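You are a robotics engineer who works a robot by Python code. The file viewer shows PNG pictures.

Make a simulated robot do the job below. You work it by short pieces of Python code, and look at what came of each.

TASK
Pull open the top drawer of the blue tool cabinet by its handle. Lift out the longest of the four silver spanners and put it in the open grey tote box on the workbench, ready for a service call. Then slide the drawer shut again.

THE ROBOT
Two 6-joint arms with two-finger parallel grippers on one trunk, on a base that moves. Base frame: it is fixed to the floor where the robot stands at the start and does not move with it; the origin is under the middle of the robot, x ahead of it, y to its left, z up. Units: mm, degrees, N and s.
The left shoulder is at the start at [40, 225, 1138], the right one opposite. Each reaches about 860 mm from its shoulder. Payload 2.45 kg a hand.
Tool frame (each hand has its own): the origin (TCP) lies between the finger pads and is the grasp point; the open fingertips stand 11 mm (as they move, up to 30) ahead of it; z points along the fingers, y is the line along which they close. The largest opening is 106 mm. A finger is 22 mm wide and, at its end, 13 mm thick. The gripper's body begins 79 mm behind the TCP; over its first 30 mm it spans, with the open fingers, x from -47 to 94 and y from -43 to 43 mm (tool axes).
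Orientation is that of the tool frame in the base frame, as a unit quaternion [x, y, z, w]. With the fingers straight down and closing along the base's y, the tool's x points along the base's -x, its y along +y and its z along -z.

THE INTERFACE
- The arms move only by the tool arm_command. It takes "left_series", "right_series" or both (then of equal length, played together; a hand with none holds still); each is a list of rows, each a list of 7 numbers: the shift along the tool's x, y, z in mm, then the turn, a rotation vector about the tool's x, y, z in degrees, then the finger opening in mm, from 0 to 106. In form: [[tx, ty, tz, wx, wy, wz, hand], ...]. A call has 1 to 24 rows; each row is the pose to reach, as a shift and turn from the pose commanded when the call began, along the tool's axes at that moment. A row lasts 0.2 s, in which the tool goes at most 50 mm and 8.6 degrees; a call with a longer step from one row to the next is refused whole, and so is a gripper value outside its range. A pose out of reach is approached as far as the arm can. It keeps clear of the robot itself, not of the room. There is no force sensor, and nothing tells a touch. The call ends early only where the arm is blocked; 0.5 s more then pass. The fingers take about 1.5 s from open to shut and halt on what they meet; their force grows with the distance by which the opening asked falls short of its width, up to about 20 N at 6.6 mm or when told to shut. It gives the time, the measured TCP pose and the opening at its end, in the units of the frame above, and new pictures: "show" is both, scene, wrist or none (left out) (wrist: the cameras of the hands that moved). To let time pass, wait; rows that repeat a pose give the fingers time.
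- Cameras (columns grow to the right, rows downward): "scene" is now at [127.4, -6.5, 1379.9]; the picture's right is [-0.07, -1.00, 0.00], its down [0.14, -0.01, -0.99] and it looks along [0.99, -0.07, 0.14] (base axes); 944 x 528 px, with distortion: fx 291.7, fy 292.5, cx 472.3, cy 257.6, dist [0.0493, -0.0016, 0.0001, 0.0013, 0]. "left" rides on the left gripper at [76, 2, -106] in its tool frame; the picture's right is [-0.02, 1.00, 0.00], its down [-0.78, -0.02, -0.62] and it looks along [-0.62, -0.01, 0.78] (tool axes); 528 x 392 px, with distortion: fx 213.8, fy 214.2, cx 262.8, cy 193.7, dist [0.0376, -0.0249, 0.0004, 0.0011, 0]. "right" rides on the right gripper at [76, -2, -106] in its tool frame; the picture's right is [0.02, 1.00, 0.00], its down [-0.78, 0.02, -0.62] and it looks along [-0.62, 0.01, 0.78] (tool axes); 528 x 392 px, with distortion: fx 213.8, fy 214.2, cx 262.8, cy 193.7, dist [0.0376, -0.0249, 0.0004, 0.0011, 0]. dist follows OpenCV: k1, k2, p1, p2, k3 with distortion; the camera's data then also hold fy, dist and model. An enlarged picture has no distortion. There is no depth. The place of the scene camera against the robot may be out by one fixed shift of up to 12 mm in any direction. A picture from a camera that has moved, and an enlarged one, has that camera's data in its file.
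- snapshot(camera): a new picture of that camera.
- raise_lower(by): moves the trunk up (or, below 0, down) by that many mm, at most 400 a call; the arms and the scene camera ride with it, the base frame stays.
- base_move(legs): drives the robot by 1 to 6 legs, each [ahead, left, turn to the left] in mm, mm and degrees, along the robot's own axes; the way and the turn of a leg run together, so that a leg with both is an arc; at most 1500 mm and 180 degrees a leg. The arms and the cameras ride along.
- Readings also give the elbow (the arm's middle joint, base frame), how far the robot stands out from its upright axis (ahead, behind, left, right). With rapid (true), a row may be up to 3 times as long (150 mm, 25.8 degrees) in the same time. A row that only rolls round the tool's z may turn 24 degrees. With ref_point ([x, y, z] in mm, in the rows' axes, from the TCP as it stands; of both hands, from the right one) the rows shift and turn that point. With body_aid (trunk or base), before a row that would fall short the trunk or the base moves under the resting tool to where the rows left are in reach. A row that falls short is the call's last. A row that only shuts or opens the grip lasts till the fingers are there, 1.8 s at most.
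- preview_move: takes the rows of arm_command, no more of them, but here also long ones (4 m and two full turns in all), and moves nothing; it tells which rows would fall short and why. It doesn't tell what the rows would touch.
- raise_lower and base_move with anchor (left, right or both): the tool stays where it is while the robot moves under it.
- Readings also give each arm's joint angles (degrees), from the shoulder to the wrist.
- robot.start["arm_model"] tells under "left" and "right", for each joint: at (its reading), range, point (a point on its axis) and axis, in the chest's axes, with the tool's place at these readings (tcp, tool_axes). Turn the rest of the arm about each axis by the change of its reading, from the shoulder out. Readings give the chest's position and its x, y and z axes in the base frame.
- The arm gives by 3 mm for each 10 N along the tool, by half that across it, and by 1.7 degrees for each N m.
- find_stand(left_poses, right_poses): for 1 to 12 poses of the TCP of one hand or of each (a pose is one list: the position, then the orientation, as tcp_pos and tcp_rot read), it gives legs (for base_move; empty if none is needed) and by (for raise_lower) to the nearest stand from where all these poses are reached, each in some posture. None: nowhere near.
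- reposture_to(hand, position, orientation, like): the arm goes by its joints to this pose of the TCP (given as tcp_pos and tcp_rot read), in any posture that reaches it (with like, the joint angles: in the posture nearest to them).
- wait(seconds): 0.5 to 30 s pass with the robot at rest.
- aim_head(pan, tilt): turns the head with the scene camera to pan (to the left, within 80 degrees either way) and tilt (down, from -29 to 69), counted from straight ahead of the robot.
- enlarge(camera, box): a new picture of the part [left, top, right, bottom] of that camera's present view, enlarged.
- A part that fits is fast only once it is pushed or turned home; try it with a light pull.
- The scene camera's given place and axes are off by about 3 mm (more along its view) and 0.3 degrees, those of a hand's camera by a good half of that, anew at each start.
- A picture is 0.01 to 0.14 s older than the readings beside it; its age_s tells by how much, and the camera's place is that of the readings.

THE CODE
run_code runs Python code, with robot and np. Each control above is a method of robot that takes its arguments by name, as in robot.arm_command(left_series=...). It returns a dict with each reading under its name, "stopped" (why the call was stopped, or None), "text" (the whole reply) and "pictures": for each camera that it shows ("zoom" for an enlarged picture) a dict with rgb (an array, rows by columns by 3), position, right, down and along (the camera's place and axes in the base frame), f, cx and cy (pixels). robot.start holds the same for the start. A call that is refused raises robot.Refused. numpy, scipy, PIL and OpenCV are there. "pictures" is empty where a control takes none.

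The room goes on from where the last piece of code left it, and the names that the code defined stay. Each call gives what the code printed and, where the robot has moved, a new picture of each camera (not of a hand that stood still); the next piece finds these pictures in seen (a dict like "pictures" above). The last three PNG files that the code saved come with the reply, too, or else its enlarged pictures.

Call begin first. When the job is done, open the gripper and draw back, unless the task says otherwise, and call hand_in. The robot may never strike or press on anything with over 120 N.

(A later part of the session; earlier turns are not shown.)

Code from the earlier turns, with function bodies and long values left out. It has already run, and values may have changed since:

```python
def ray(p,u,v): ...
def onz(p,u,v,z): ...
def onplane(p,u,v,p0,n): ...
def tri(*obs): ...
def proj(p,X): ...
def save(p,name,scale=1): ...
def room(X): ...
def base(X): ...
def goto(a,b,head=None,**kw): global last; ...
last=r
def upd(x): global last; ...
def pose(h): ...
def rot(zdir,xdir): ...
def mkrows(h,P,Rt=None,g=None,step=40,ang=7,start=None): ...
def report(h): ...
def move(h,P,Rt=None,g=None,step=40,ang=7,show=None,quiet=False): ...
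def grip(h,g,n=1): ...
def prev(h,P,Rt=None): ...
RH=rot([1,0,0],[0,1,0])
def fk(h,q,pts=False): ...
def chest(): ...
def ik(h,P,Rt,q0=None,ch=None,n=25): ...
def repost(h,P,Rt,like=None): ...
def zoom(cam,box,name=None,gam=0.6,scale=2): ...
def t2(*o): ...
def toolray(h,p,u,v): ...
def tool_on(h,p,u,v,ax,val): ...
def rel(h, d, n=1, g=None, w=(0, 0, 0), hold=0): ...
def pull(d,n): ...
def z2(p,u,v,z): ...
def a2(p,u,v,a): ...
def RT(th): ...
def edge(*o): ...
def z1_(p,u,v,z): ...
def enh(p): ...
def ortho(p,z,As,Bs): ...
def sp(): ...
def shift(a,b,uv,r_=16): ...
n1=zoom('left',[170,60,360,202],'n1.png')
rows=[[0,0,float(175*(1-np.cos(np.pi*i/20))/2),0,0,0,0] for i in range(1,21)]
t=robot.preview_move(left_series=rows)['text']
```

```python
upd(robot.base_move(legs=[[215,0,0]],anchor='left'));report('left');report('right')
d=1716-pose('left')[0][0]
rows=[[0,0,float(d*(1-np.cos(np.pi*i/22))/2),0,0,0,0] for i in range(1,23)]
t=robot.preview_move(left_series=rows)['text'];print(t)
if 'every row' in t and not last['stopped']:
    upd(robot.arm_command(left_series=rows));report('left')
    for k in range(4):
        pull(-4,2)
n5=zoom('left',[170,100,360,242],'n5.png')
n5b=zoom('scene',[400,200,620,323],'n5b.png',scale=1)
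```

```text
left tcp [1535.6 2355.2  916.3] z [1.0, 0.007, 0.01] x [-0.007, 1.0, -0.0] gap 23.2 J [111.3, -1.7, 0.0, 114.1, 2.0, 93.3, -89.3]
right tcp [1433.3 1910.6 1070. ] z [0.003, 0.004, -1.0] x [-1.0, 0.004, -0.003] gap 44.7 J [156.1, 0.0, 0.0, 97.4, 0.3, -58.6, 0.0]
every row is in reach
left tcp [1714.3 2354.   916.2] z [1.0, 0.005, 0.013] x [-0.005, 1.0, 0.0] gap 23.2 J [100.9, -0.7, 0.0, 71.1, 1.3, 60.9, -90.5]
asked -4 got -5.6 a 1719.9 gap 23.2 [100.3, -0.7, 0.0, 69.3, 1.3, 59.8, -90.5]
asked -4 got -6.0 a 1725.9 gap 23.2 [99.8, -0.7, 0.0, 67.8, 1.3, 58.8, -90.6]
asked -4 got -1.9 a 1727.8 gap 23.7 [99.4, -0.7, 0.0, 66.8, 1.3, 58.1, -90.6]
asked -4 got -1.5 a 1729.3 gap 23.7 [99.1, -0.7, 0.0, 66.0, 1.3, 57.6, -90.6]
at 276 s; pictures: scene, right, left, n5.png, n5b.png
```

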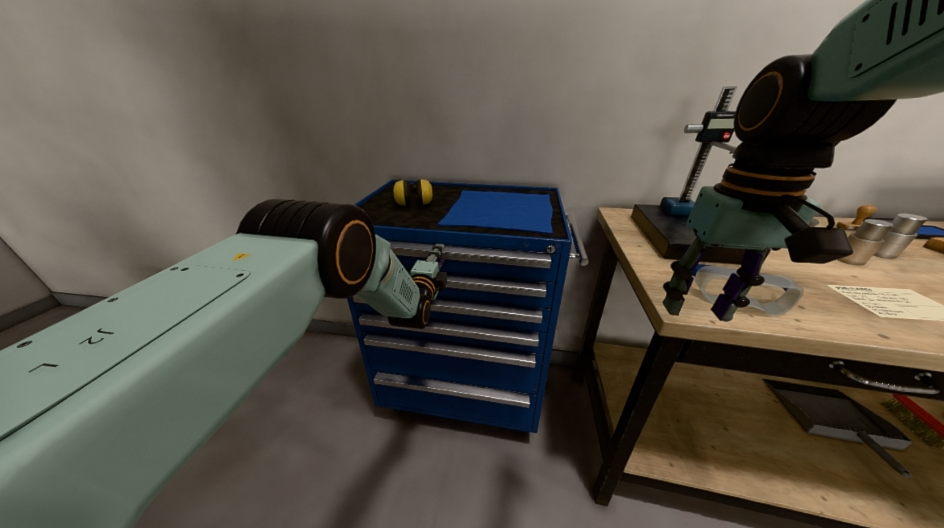

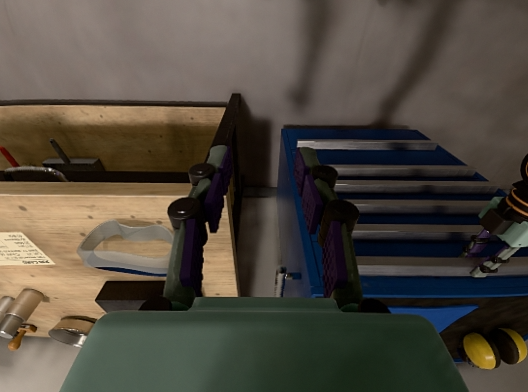

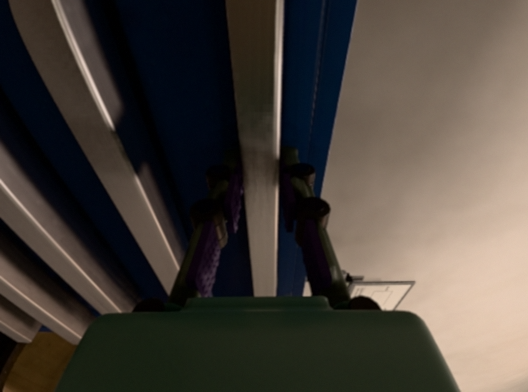

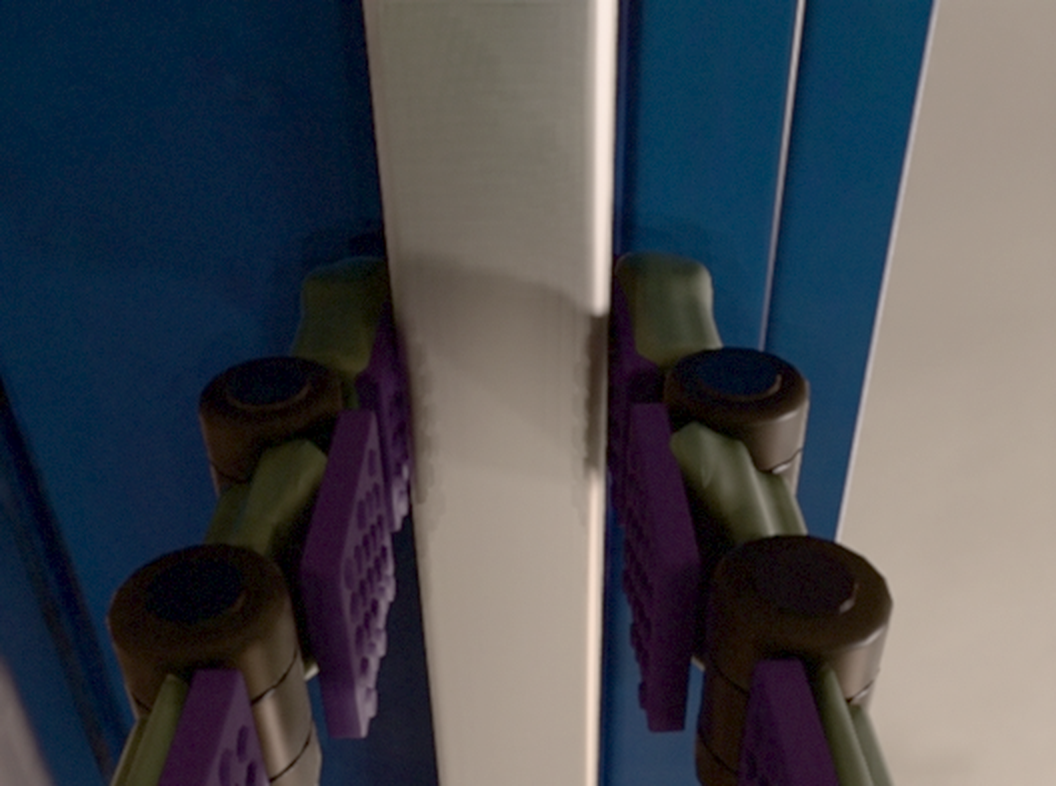

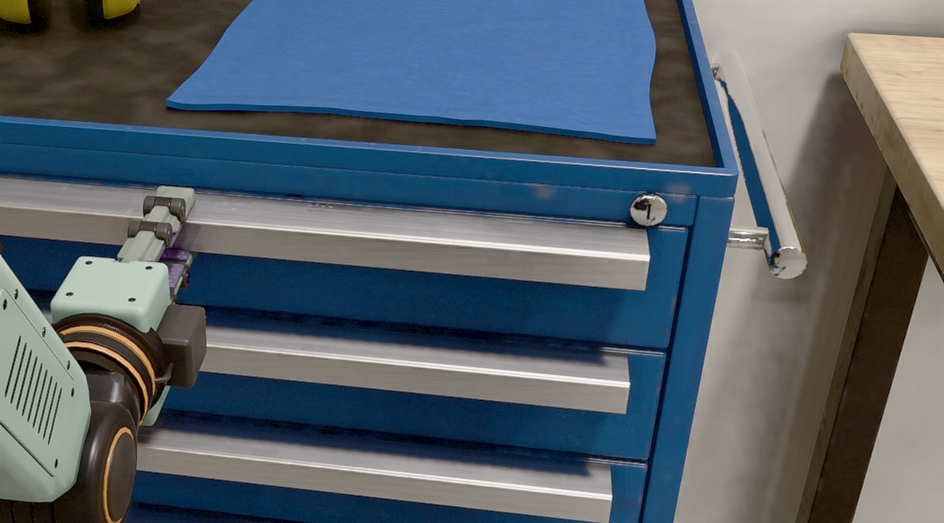

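```python
grip('left',56)
rel('left',[-80,0,0],n=6)
move('left',[1640,2480,925],RH,step=30)
goto(930,2340)
move('left',[1660,2730,920],RH,g=106,step=30)
grip('left',106)
y3=zoom('left',[170,160,310,264],'y3.png')
upd(robot.aim_head(pan=0,tilt=25))
y4=zoom('scene',[320,190,620,358],'y4.png',gam=.8,scale=1)
```

```text
left tcp [1729.2 2355.8  917.9] z [1.0, 0.005, 0.01] x [-0.005, 1.0, -0.002] gap 56.3 J [99.3, -0.6, 0.0, 66.0, 1.2, 57.3, -90.6]
left tcp [1651.6 2354.   918.4] z [1.0, 0.006, 0.011] x [-0.006, 1.0, -0.002] gap 56.3 J [106.9, -0.9, 0.0, 89.1, 1.4, 72.7, -90.1]
left tcp [1639.  2481.9  922.2] z [1.0, -0.0, -0.0] x [0.0, 1.0, 0.008] gap 56.3 J [108.7, 19.9, 0.0, 88.8, -20.2, 70.2, -89.8]
stopped None room [ 925.8 2334.5    0. ] -53.8
left tcp [1659.4 2730.9  922.4] z [1.0, 0.004, 0.001] x [-0.004, 1.0, -0.0] gap 105.7 J [103.5, 22.4, 0.0, 73.4, -24.7, 61.4, -82.9]
left tcp [1659.5 2731.1  922.1] z [1.0, 0.004, 0.001] x [-0.004, 1.0, -0.0] gap 105.7 J [103.5, 22.4, 0.0, 73.5, -24.7, 61.4, -82.9]
at 288 s; pictures: scene, right, left, y3.png, y4.png
```

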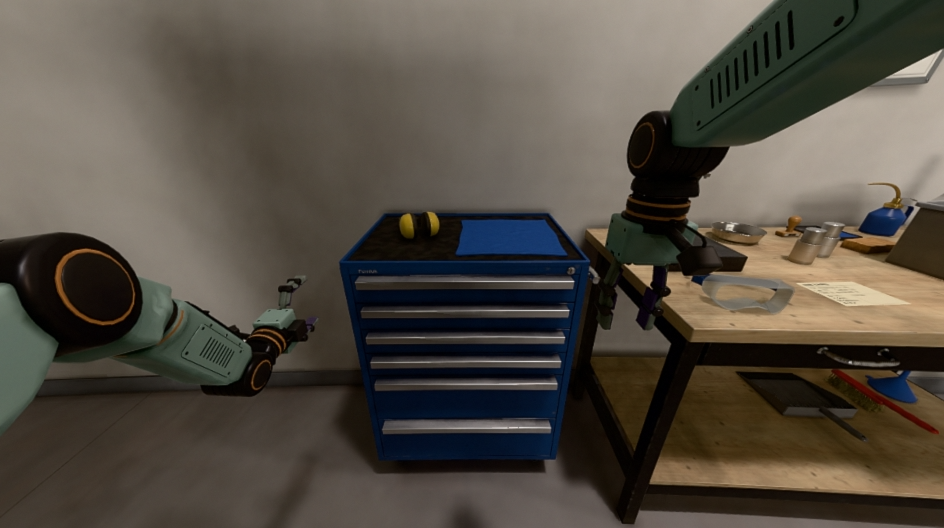

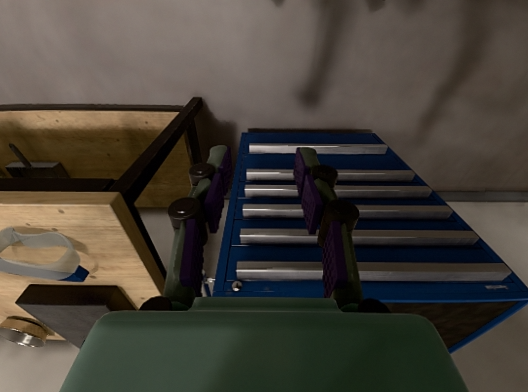

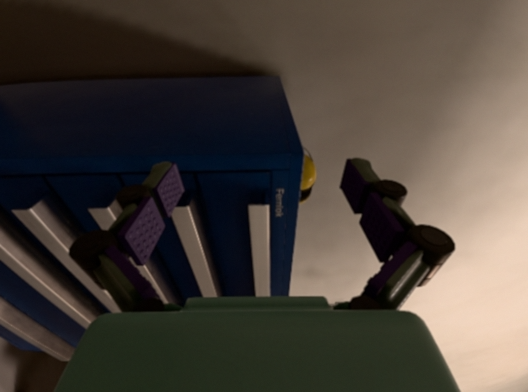

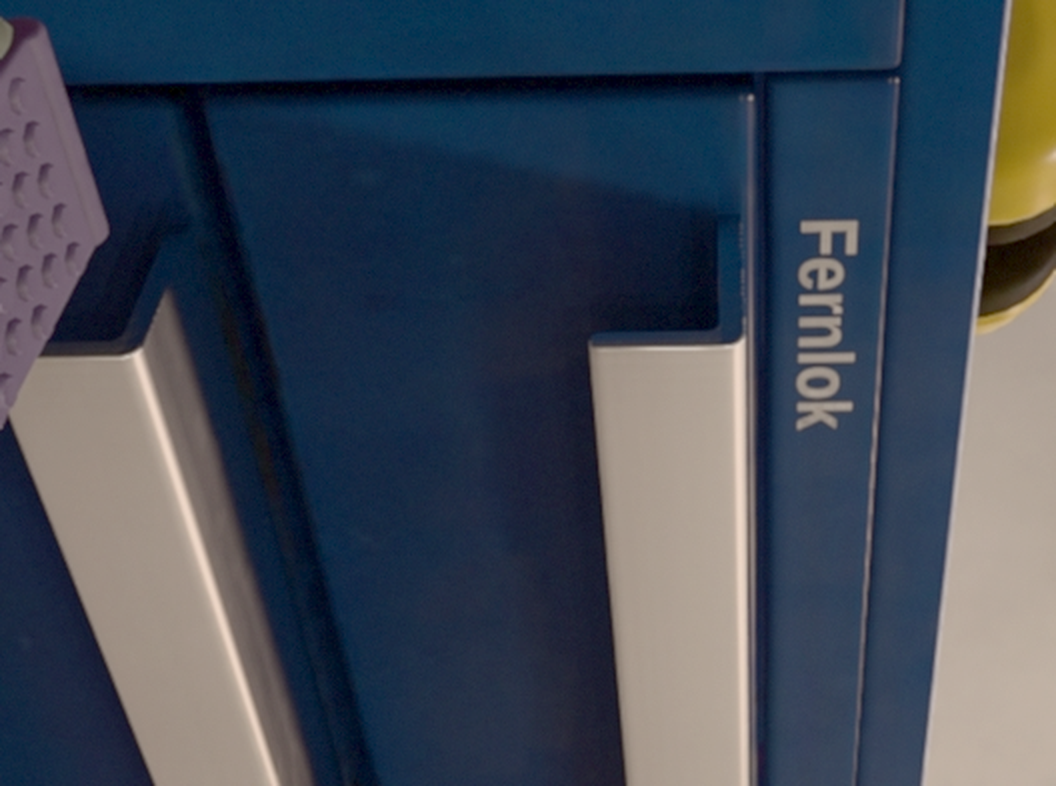

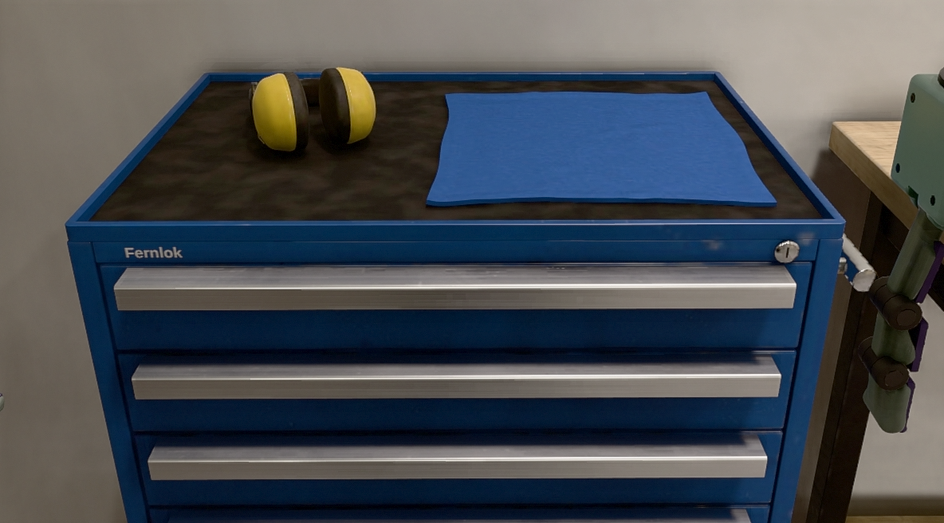

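```python
move('left',[1540,2640,1020],RH,step=30)
grip('right',106)
goto(700,2334)
upd(robot.wait(seconds=2))
upd(robot.aim_head(pan=-15,tilt=22))
report('left');report('right')
```

```text
left tcp [1540.2 2640.  1020.3] z [1.0, -0.001, 0.001] x [0.001, 1.0, -0.002] gap 105.7 J [130.7, 22.7, 0.0, 117.7, -17.7, 75.3, -100.5]
right tcp [1412.1 2111.4 1070.3] z [-0.0, 0.004, -1.0] x [-1.0, 0.004, 0.0] gap 105.6 J [156.0, 0.0, 0.0, 97.3, 0.3, -58.7, 0.0]
stopped None room [ 701.6 2335.3    0. ] -54.0
left tcp [1311.1 2640.  1020.3] z [1.0, -0.001, 0.001] x [0.001, 1.0, -0.002] gap 105.7 J [130.8, 22.6, 0.0, 117.7, -17.6, 75.4, -100.5]
right tcp [1184.4 2112.6 1071.2] z [0.001, 0.003, -1.0] x [-1.0, 0.001, -0.001] gap 105.6 J [156.0, 0.0, 0.0, 97.4, 0.3, -58.6, 0.0]
at 299 s; pictures: scene, right, left
```

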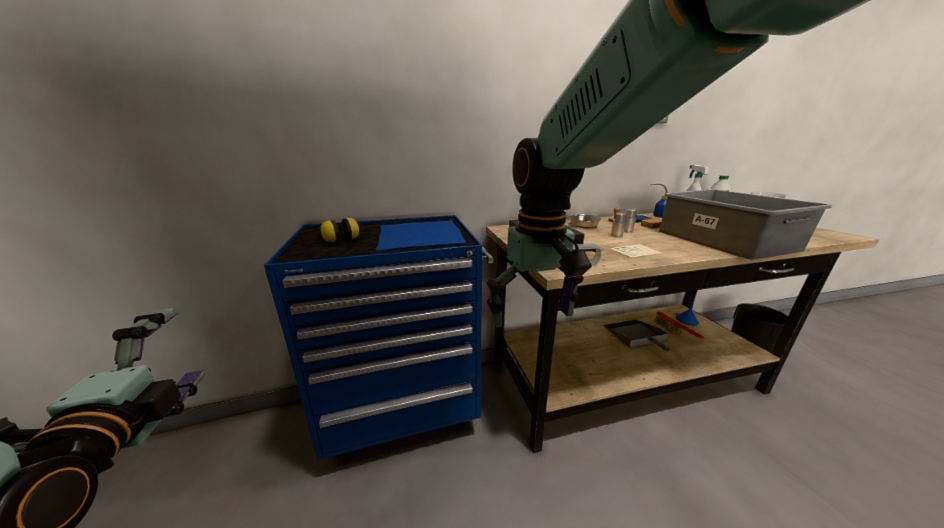

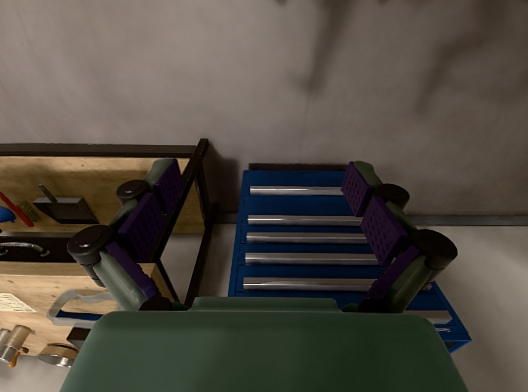

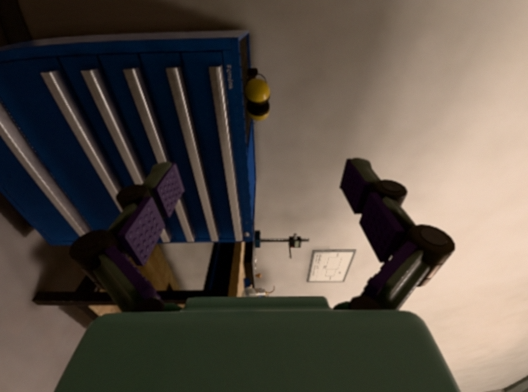

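Request:
hand_in()

```text
Handed in.
```

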